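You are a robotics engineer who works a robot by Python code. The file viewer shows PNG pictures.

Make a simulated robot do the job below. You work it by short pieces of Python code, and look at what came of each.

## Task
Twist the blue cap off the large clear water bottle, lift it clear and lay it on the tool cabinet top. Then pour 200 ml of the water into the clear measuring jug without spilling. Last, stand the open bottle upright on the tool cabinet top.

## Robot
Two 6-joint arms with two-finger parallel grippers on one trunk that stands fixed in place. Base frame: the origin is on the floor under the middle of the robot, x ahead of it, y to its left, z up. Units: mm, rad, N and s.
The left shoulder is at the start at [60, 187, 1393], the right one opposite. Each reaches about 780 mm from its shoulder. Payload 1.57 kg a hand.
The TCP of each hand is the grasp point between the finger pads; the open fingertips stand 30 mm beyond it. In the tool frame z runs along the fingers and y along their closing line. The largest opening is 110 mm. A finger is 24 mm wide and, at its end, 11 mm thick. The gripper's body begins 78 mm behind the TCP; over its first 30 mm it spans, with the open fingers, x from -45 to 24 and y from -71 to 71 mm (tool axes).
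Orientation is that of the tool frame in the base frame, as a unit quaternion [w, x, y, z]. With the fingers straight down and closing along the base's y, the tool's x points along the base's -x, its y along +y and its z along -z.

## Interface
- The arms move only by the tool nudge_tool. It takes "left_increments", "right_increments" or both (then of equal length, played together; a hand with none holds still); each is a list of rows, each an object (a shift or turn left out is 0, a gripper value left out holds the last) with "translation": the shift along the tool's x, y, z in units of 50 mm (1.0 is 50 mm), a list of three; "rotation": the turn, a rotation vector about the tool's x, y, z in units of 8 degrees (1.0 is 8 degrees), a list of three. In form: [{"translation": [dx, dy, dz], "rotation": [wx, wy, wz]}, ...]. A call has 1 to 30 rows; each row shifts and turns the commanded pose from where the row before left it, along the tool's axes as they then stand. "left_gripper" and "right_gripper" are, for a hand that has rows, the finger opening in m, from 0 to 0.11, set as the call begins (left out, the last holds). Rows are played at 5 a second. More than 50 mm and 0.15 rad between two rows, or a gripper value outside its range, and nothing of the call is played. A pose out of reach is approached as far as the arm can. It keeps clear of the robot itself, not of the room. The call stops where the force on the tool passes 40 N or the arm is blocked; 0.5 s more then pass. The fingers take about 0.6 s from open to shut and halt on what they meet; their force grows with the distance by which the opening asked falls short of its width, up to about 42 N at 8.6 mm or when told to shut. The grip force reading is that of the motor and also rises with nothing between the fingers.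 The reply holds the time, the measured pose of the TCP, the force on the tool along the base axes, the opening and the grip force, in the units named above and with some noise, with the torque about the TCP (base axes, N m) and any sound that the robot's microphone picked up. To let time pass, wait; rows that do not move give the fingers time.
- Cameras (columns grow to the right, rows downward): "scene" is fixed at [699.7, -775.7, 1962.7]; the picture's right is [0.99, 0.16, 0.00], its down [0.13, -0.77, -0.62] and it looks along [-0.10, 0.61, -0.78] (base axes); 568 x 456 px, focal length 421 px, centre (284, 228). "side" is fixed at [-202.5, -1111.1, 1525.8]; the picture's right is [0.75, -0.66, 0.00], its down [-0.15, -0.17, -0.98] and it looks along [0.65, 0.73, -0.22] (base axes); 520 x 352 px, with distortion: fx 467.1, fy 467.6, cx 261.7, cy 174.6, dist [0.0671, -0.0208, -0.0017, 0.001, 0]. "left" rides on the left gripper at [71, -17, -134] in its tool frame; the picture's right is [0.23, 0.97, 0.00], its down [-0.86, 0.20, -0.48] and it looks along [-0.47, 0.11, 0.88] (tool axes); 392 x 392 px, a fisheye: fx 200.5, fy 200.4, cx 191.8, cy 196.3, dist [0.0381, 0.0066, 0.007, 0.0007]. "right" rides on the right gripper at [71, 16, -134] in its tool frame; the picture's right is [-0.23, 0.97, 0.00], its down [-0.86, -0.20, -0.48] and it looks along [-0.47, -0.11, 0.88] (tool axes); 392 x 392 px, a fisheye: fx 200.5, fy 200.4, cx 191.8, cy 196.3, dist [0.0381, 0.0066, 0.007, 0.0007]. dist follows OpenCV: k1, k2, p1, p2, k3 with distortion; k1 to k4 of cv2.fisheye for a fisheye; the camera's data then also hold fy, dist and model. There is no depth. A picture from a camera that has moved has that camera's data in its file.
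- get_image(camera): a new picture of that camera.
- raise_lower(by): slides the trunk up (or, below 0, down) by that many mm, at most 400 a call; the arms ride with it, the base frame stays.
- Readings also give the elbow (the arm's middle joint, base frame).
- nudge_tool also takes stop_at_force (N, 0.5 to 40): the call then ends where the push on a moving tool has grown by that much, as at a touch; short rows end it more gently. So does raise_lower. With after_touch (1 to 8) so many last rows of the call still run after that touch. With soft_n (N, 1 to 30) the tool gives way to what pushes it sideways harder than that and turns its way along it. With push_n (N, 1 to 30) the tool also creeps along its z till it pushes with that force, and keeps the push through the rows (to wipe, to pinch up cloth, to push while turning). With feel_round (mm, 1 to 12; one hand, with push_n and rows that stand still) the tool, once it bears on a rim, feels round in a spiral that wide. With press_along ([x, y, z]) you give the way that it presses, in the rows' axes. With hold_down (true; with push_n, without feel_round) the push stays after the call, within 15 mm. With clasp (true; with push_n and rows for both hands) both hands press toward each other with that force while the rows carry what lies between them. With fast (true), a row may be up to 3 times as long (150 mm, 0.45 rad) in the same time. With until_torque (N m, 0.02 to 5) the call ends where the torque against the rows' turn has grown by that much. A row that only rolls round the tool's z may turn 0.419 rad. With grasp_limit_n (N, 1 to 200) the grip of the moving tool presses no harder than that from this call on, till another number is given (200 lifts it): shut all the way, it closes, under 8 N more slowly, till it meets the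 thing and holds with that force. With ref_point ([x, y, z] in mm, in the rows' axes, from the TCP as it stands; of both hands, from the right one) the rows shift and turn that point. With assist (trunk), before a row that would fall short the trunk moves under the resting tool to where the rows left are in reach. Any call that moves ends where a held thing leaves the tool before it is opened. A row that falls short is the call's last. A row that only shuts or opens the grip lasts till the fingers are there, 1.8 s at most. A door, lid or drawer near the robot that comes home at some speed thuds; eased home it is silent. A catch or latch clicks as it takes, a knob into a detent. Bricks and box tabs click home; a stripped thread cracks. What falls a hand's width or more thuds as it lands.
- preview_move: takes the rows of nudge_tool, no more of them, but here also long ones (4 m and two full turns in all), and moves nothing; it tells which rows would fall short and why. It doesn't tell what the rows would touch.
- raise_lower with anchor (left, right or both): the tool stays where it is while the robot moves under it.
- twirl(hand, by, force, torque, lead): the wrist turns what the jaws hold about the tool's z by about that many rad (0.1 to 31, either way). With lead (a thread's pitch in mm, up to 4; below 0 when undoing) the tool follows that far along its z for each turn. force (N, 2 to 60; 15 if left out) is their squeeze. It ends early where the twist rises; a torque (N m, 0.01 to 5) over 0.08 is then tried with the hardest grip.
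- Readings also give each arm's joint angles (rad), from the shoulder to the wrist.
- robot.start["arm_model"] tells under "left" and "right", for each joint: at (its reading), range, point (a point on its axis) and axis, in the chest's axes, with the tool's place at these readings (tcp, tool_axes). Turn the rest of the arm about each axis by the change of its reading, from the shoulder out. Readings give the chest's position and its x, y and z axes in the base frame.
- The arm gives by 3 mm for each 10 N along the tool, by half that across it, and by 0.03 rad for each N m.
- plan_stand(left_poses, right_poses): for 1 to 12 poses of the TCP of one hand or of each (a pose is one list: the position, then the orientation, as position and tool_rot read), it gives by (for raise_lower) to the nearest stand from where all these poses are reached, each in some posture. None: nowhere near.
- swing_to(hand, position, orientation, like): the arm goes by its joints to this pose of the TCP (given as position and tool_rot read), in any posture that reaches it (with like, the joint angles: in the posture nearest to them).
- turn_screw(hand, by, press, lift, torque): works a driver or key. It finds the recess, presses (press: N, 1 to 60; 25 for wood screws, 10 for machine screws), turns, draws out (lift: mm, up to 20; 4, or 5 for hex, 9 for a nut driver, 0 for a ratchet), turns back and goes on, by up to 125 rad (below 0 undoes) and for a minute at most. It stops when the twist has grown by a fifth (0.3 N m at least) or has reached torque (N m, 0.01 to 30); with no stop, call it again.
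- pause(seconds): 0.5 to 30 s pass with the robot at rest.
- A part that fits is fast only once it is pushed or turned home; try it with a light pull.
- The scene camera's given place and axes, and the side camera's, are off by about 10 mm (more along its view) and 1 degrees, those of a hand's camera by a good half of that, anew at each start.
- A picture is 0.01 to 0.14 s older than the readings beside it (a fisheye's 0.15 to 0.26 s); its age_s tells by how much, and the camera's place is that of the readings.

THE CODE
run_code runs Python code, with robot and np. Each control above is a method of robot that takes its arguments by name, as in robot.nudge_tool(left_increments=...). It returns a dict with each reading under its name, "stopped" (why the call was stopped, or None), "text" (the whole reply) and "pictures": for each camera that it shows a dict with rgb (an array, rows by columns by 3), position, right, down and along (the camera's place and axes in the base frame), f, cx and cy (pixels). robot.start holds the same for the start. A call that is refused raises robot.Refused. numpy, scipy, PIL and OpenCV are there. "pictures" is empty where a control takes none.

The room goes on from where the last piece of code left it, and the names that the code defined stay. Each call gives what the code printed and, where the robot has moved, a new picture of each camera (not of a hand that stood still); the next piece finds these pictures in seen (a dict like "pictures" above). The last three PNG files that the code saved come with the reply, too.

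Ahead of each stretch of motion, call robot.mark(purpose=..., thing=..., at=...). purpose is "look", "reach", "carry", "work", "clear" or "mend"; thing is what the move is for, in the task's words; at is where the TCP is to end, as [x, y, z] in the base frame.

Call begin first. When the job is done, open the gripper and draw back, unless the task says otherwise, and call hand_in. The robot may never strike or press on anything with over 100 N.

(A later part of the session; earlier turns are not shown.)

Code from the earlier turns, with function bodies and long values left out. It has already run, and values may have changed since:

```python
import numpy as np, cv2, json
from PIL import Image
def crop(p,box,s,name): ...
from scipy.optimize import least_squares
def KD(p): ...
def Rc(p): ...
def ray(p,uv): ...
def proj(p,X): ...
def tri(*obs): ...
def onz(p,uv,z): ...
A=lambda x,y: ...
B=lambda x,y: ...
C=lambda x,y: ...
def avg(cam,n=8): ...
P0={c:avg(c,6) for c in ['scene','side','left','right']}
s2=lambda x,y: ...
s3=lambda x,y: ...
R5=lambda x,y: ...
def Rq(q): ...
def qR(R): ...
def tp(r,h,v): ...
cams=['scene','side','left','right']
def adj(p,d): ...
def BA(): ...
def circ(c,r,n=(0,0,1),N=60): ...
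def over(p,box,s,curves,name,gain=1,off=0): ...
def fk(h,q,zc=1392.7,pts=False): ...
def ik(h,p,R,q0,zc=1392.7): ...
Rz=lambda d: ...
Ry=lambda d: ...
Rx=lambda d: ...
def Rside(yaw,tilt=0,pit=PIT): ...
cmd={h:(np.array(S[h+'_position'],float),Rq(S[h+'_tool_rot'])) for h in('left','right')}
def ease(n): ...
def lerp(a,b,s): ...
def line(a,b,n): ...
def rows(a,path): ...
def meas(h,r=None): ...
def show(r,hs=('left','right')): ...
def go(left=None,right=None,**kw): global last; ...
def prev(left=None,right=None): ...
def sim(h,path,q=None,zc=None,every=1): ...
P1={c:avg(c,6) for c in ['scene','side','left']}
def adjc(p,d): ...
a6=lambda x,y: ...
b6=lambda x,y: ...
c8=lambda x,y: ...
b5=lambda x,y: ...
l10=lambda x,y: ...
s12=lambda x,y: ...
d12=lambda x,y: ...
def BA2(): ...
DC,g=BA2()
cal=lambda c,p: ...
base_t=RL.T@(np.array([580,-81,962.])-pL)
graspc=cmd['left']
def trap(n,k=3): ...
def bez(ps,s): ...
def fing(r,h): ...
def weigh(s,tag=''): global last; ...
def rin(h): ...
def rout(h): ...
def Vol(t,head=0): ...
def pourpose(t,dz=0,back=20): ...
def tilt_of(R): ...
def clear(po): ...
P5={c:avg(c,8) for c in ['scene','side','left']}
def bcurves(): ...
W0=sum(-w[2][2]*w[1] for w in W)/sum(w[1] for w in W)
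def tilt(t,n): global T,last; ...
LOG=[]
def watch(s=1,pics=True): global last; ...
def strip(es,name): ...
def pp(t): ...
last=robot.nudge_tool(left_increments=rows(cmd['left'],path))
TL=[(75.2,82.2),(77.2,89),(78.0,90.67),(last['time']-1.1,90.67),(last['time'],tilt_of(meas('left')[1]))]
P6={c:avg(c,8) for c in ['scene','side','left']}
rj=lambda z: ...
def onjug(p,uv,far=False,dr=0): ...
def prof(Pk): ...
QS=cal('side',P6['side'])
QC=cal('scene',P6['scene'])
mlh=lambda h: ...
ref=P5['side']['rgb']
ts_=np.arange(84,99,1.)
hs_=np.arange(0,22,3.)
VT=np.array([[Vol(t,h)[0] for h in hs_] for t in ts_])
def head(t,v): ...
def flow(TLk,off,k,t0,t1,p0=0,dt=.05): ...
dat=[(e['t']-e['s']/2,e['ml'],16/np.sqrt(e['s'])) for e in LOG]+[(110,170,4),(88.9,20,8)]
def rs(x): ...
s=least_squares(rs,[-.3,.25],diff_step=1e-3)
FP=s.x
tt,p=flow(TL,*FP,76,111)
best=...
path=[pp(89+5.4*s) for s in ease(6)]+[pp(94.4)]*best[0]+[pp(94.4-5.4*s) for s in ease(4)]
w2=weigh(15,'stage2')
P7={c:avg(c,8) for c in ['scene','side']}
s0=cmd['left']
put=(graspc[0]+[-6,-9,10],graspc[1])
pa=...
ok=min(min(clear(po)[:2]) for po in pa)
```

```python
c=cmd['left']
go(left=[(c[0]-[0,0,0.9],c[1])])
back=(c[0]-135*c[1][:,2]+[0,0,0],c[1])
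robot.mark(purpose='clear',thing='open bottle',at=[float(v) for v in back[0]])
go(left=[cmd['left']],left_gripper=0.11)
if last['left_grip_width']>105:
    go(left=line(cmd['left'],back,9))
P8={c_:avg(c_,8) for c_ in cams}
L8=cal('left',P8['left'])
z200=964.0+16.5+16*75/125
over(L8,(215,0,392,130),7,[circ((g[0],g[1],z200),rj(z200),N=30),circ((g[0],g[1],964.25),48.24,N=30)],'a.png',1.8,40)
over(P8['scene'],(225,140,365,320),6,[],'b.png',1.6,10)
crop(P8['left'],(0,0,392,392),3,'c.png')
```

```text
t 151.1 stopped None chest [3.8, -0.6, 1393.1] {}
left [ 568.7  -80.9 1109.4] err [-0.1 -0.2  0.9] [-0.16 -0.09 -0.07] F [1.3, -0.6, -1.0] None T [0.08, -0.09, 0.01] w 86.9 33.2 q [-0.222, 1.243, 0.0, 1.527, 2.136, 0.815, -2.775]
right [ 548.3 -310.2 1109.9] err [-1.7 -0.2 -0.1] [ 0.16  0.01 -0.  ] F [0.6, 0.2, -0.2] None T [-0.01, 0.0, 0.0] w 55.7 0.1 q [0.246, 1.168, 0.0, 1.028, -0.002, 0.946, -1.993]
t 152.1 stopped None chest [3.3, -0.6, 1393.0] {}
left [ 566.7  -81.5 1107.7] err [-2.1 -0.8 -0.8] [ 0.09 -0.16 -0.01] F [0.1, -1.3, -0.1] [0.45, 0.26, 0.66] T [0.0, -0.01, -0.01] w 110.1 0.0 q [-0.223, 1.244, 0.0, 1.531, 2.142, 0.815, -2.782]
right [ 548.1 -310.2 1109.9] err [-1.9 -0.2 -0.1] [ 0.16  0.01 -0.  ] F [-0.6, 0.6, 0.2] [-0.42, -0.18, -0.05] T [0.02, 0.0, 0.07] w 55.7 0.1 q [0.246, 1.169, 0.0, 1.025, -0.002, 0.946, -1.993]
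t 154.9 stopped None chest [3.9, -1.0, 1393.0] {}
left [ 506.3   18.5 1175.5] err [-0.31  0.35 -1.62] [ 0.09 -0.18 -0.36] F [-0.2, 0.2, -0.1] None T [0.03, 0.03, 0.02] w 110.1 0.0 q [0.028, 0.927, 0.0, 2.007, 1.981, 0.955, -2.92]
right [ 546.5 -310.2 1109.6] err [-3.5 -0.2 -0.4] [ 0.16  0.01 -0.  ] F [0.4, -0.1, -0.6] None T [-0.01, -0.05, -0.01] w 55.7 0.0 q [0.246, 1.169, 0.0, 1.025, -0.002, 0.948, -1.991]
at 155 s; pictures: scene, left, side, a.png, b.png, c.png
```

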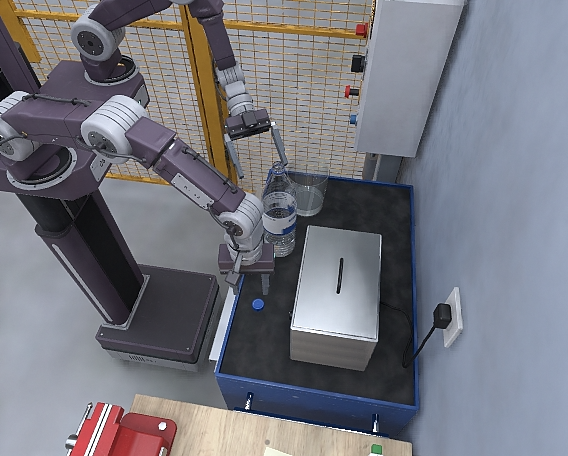

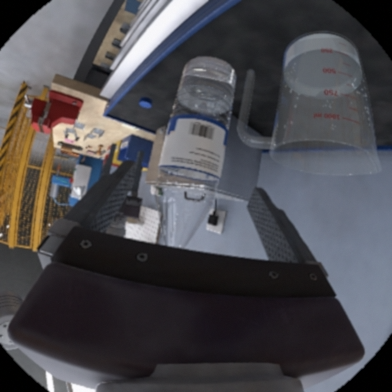

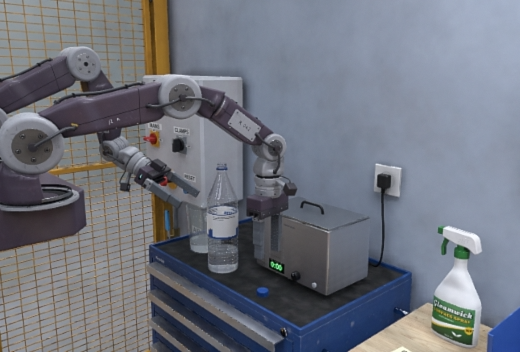

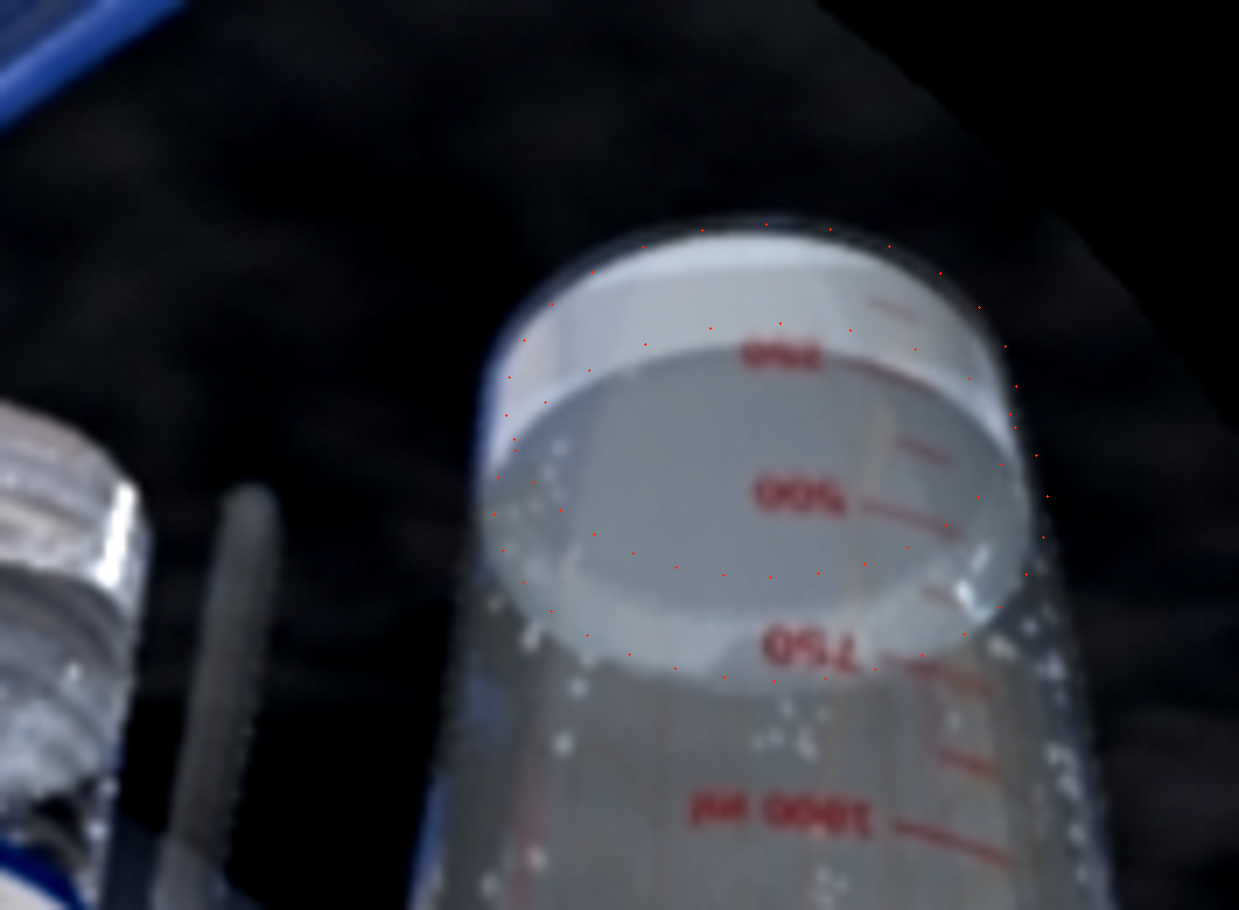

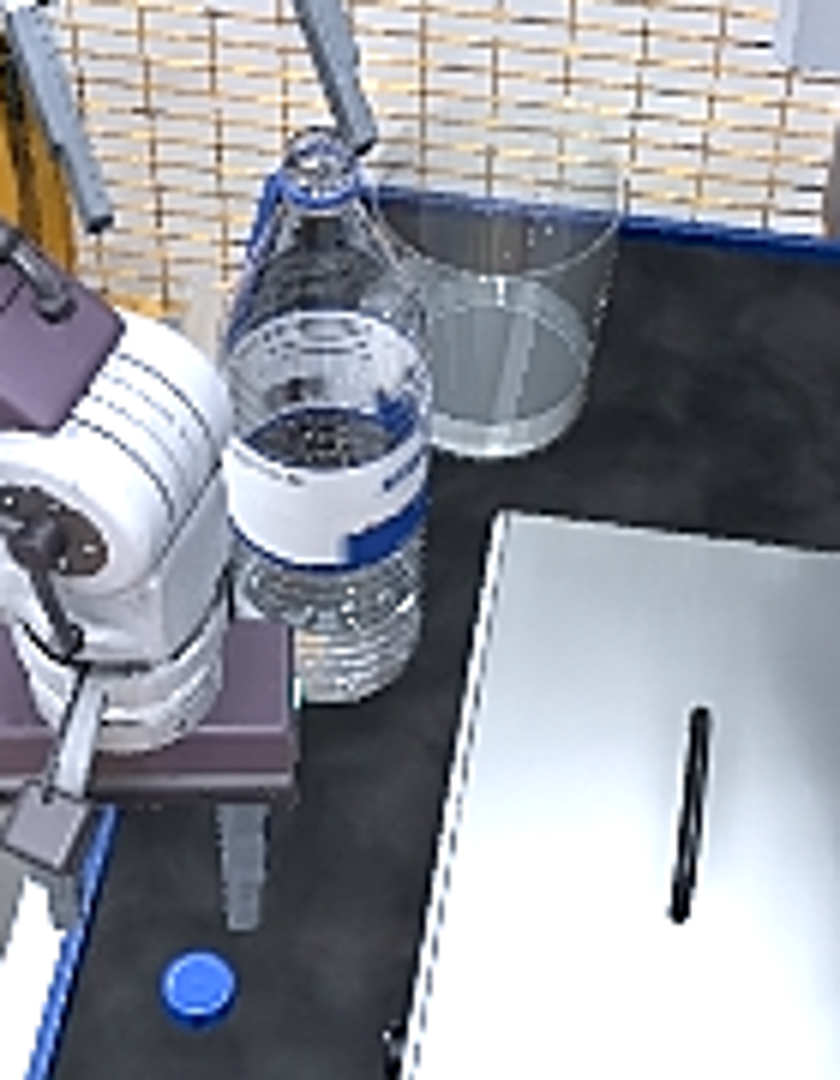

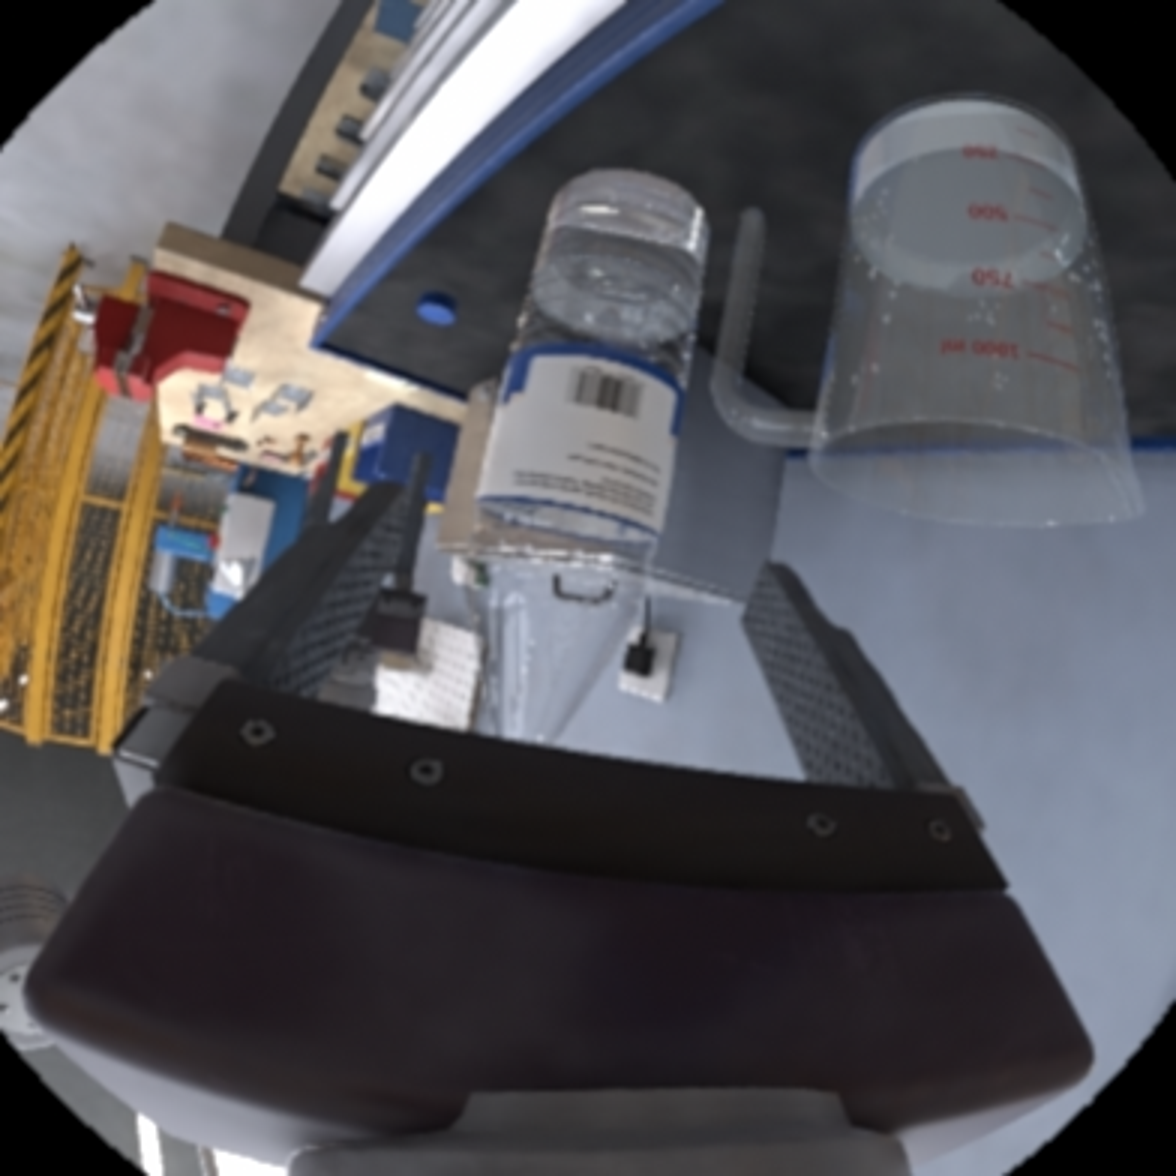

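```python
k7=lambda x,y:(215+x/7,y/7)
surf=[k7(*u) for u in [(483,510),(545,415),(650,362),(780,346),(900,368),(1000,440),(1030,520),(985,615),(880,675),(780,690),(650,667),(540,610)]]
bot=[k7(*u) for u in [(560,300),(650,250),(770,233),(880,255),(960,310)]]
rim=[s3(*u) for u in [(812,462),(860,430),(960,419),(1060,433),(870,500),(950,519)]]
def rs(x):
    r=[]
    for pts,z,rr in [(surf,x[2],rj(x[2])+x[3]),(bot,964.25,48.24+x[3]),(rim,1105,59)]:
        r+=[np.hypot(*(onz(L8,u,z)[:2]-x[:2]))-rr for u in pts]
    return r
s=least_squares(rs,[627,72,990,0]); print(s.x,np.std(s.fun),'ml',mlh(s.x[2]-964.25))
for nm,p,x,a,b,far in [('side near',QS,204.5,245.5,253.15,False),('side far',QS,204.5,234.0,242.2,True),('scene near',QC,305,210.8,216.1,False),('scene far',QC,305,186.3,192.5,True)]:
    za,zb=onjug(p,(x,a),far)[2],onjug(p,(x,b),far)[2]; print(nm,round(za-zb,1),round(mlh(za-zb)))
for ml,uv in [(125,(890,308)),(250,(880,372)),(375,(925,452)),(500,(910,516))]:
    print(ml,[round(onjug(L8,k7(*uv),dr=d)[2],1) for d in (0,1,2,3)])
im=np.hstack([P1['side']['rgb'][215:280,175:250],P8['side']['rgb'][215:280,175:250]])
Image.fromarray(np.clip(im*1.5,0,255).astype(np.uint8)).resize((1500,650),Image.BICUBIC).save('a.png')
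im=np.hstack([P0['scene']['rgb'][150:300,150:360],P8['scene']['rgb'][150:300,150:360]])
Image.fromarray(np.clip(im*1.3,0,255).astype(np.uint8)).resize((1680,600),Image.BICUBIC).save('b.png')
crop(P8['right'],(0,0,392,392),2,'c.png')
```

```text
[626.74  70.18 992.6   -1.5 ] 0.9526625300053042 ml 217.6096521690214
side near 26.3 201
side far 28.1 215
scene near 26.9 206
scene far 26.0 199
125 [np.float64(981.6), np.float64(983.0), np.float64(984.4), np.float64(985.8)]
250 [np.float64(998.6), np.float64(999.8), np.float64(1001.0), np.float64(1002.2)]
375 [np.float64(1013.9), np.float64(1015.0), np.float64(1016.2), np.float64(1017.4)]
500 [np.float64(1028.5), np.float64(1029.5), np.float64(1030.5), np.float64(1031.5)]
at 155 s; pictures: a.png, b.png, c.png
```

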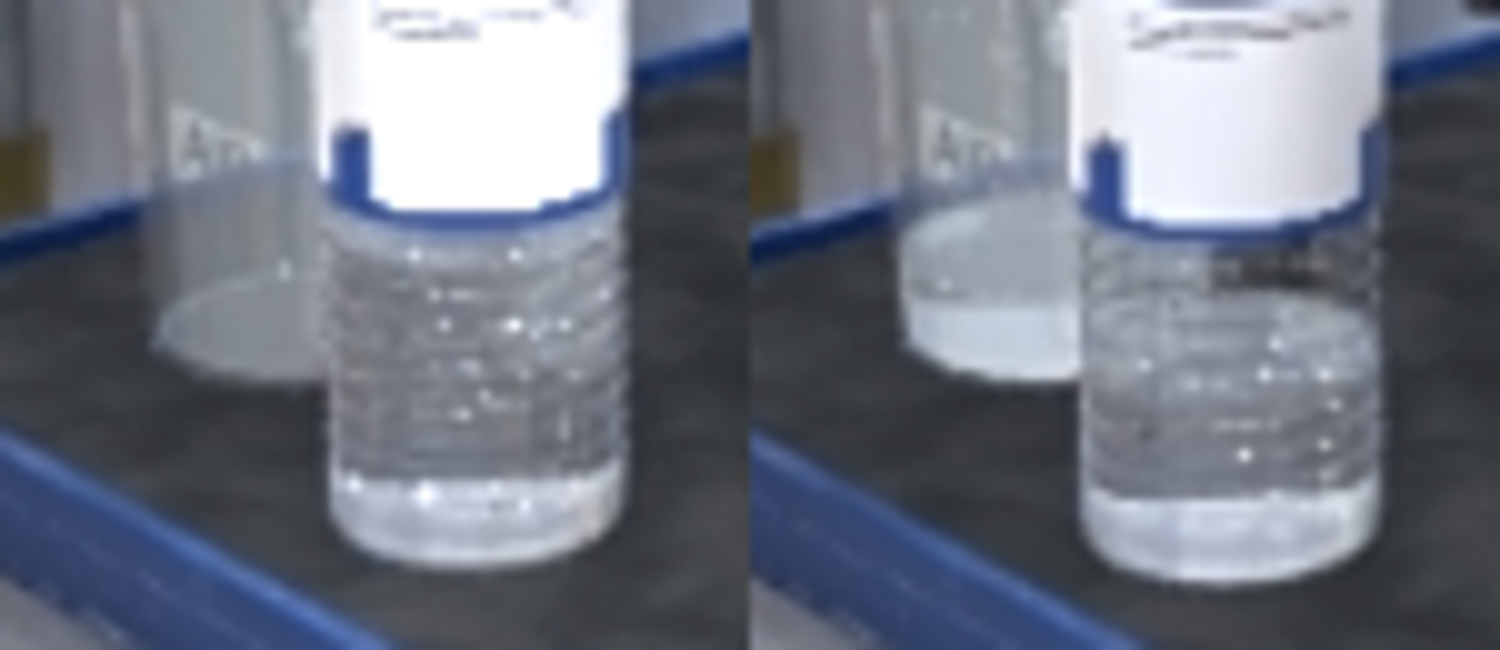

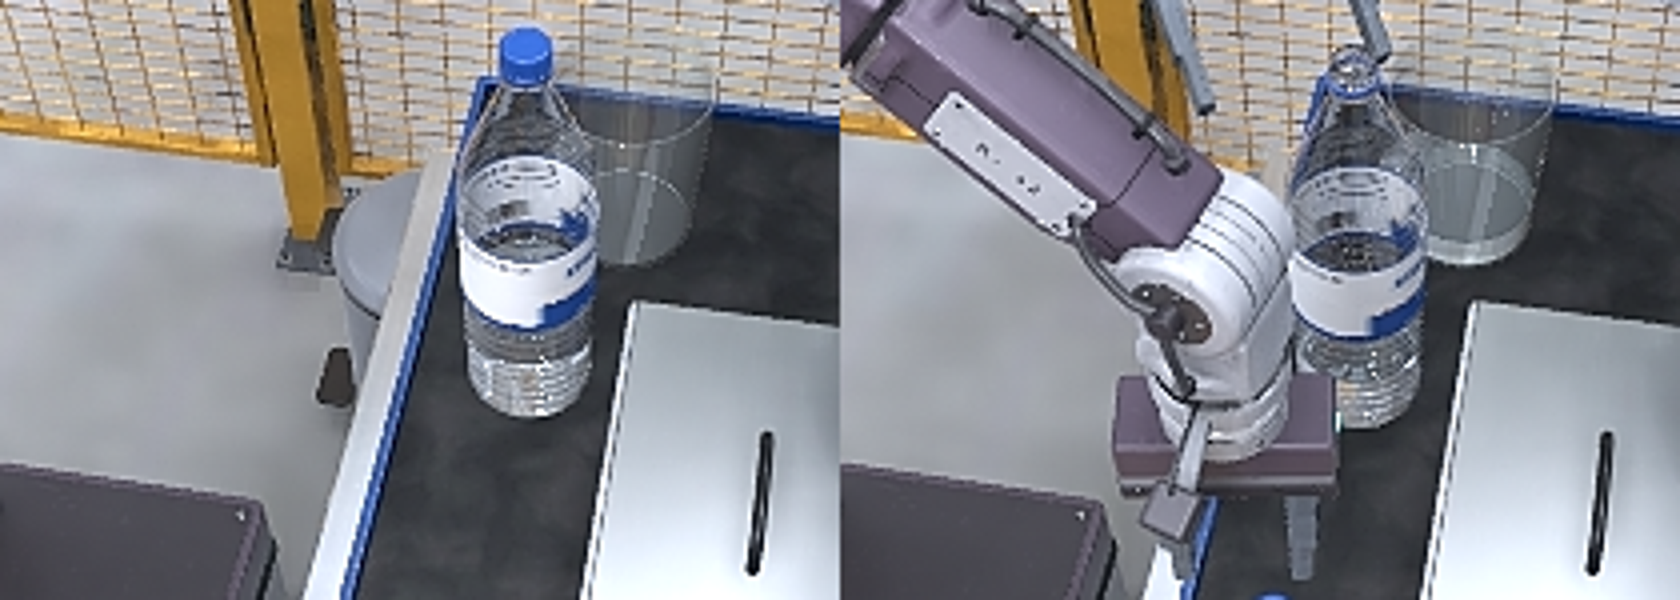

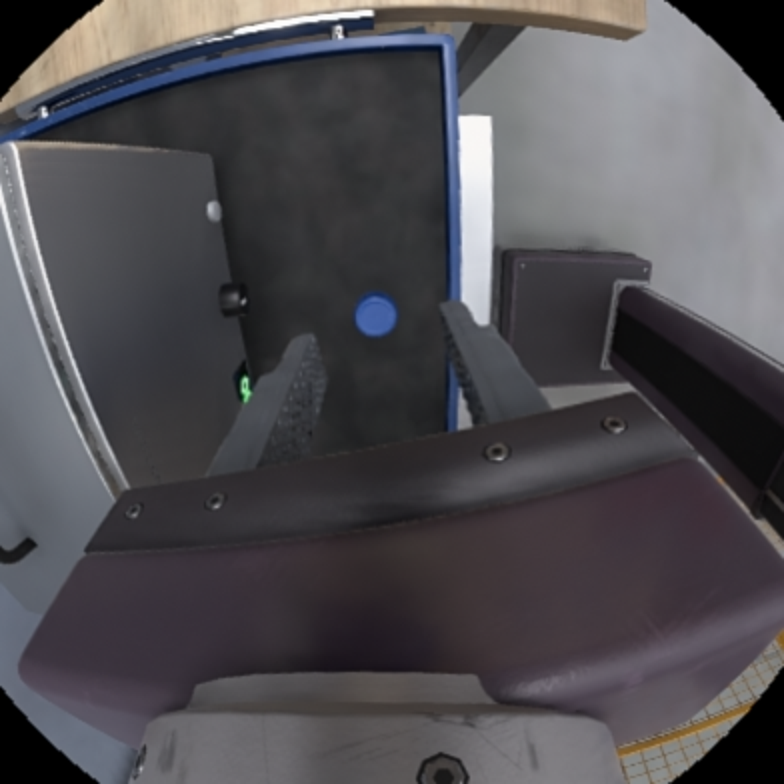

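Request:
hand_in()

```text
Handed in.
```

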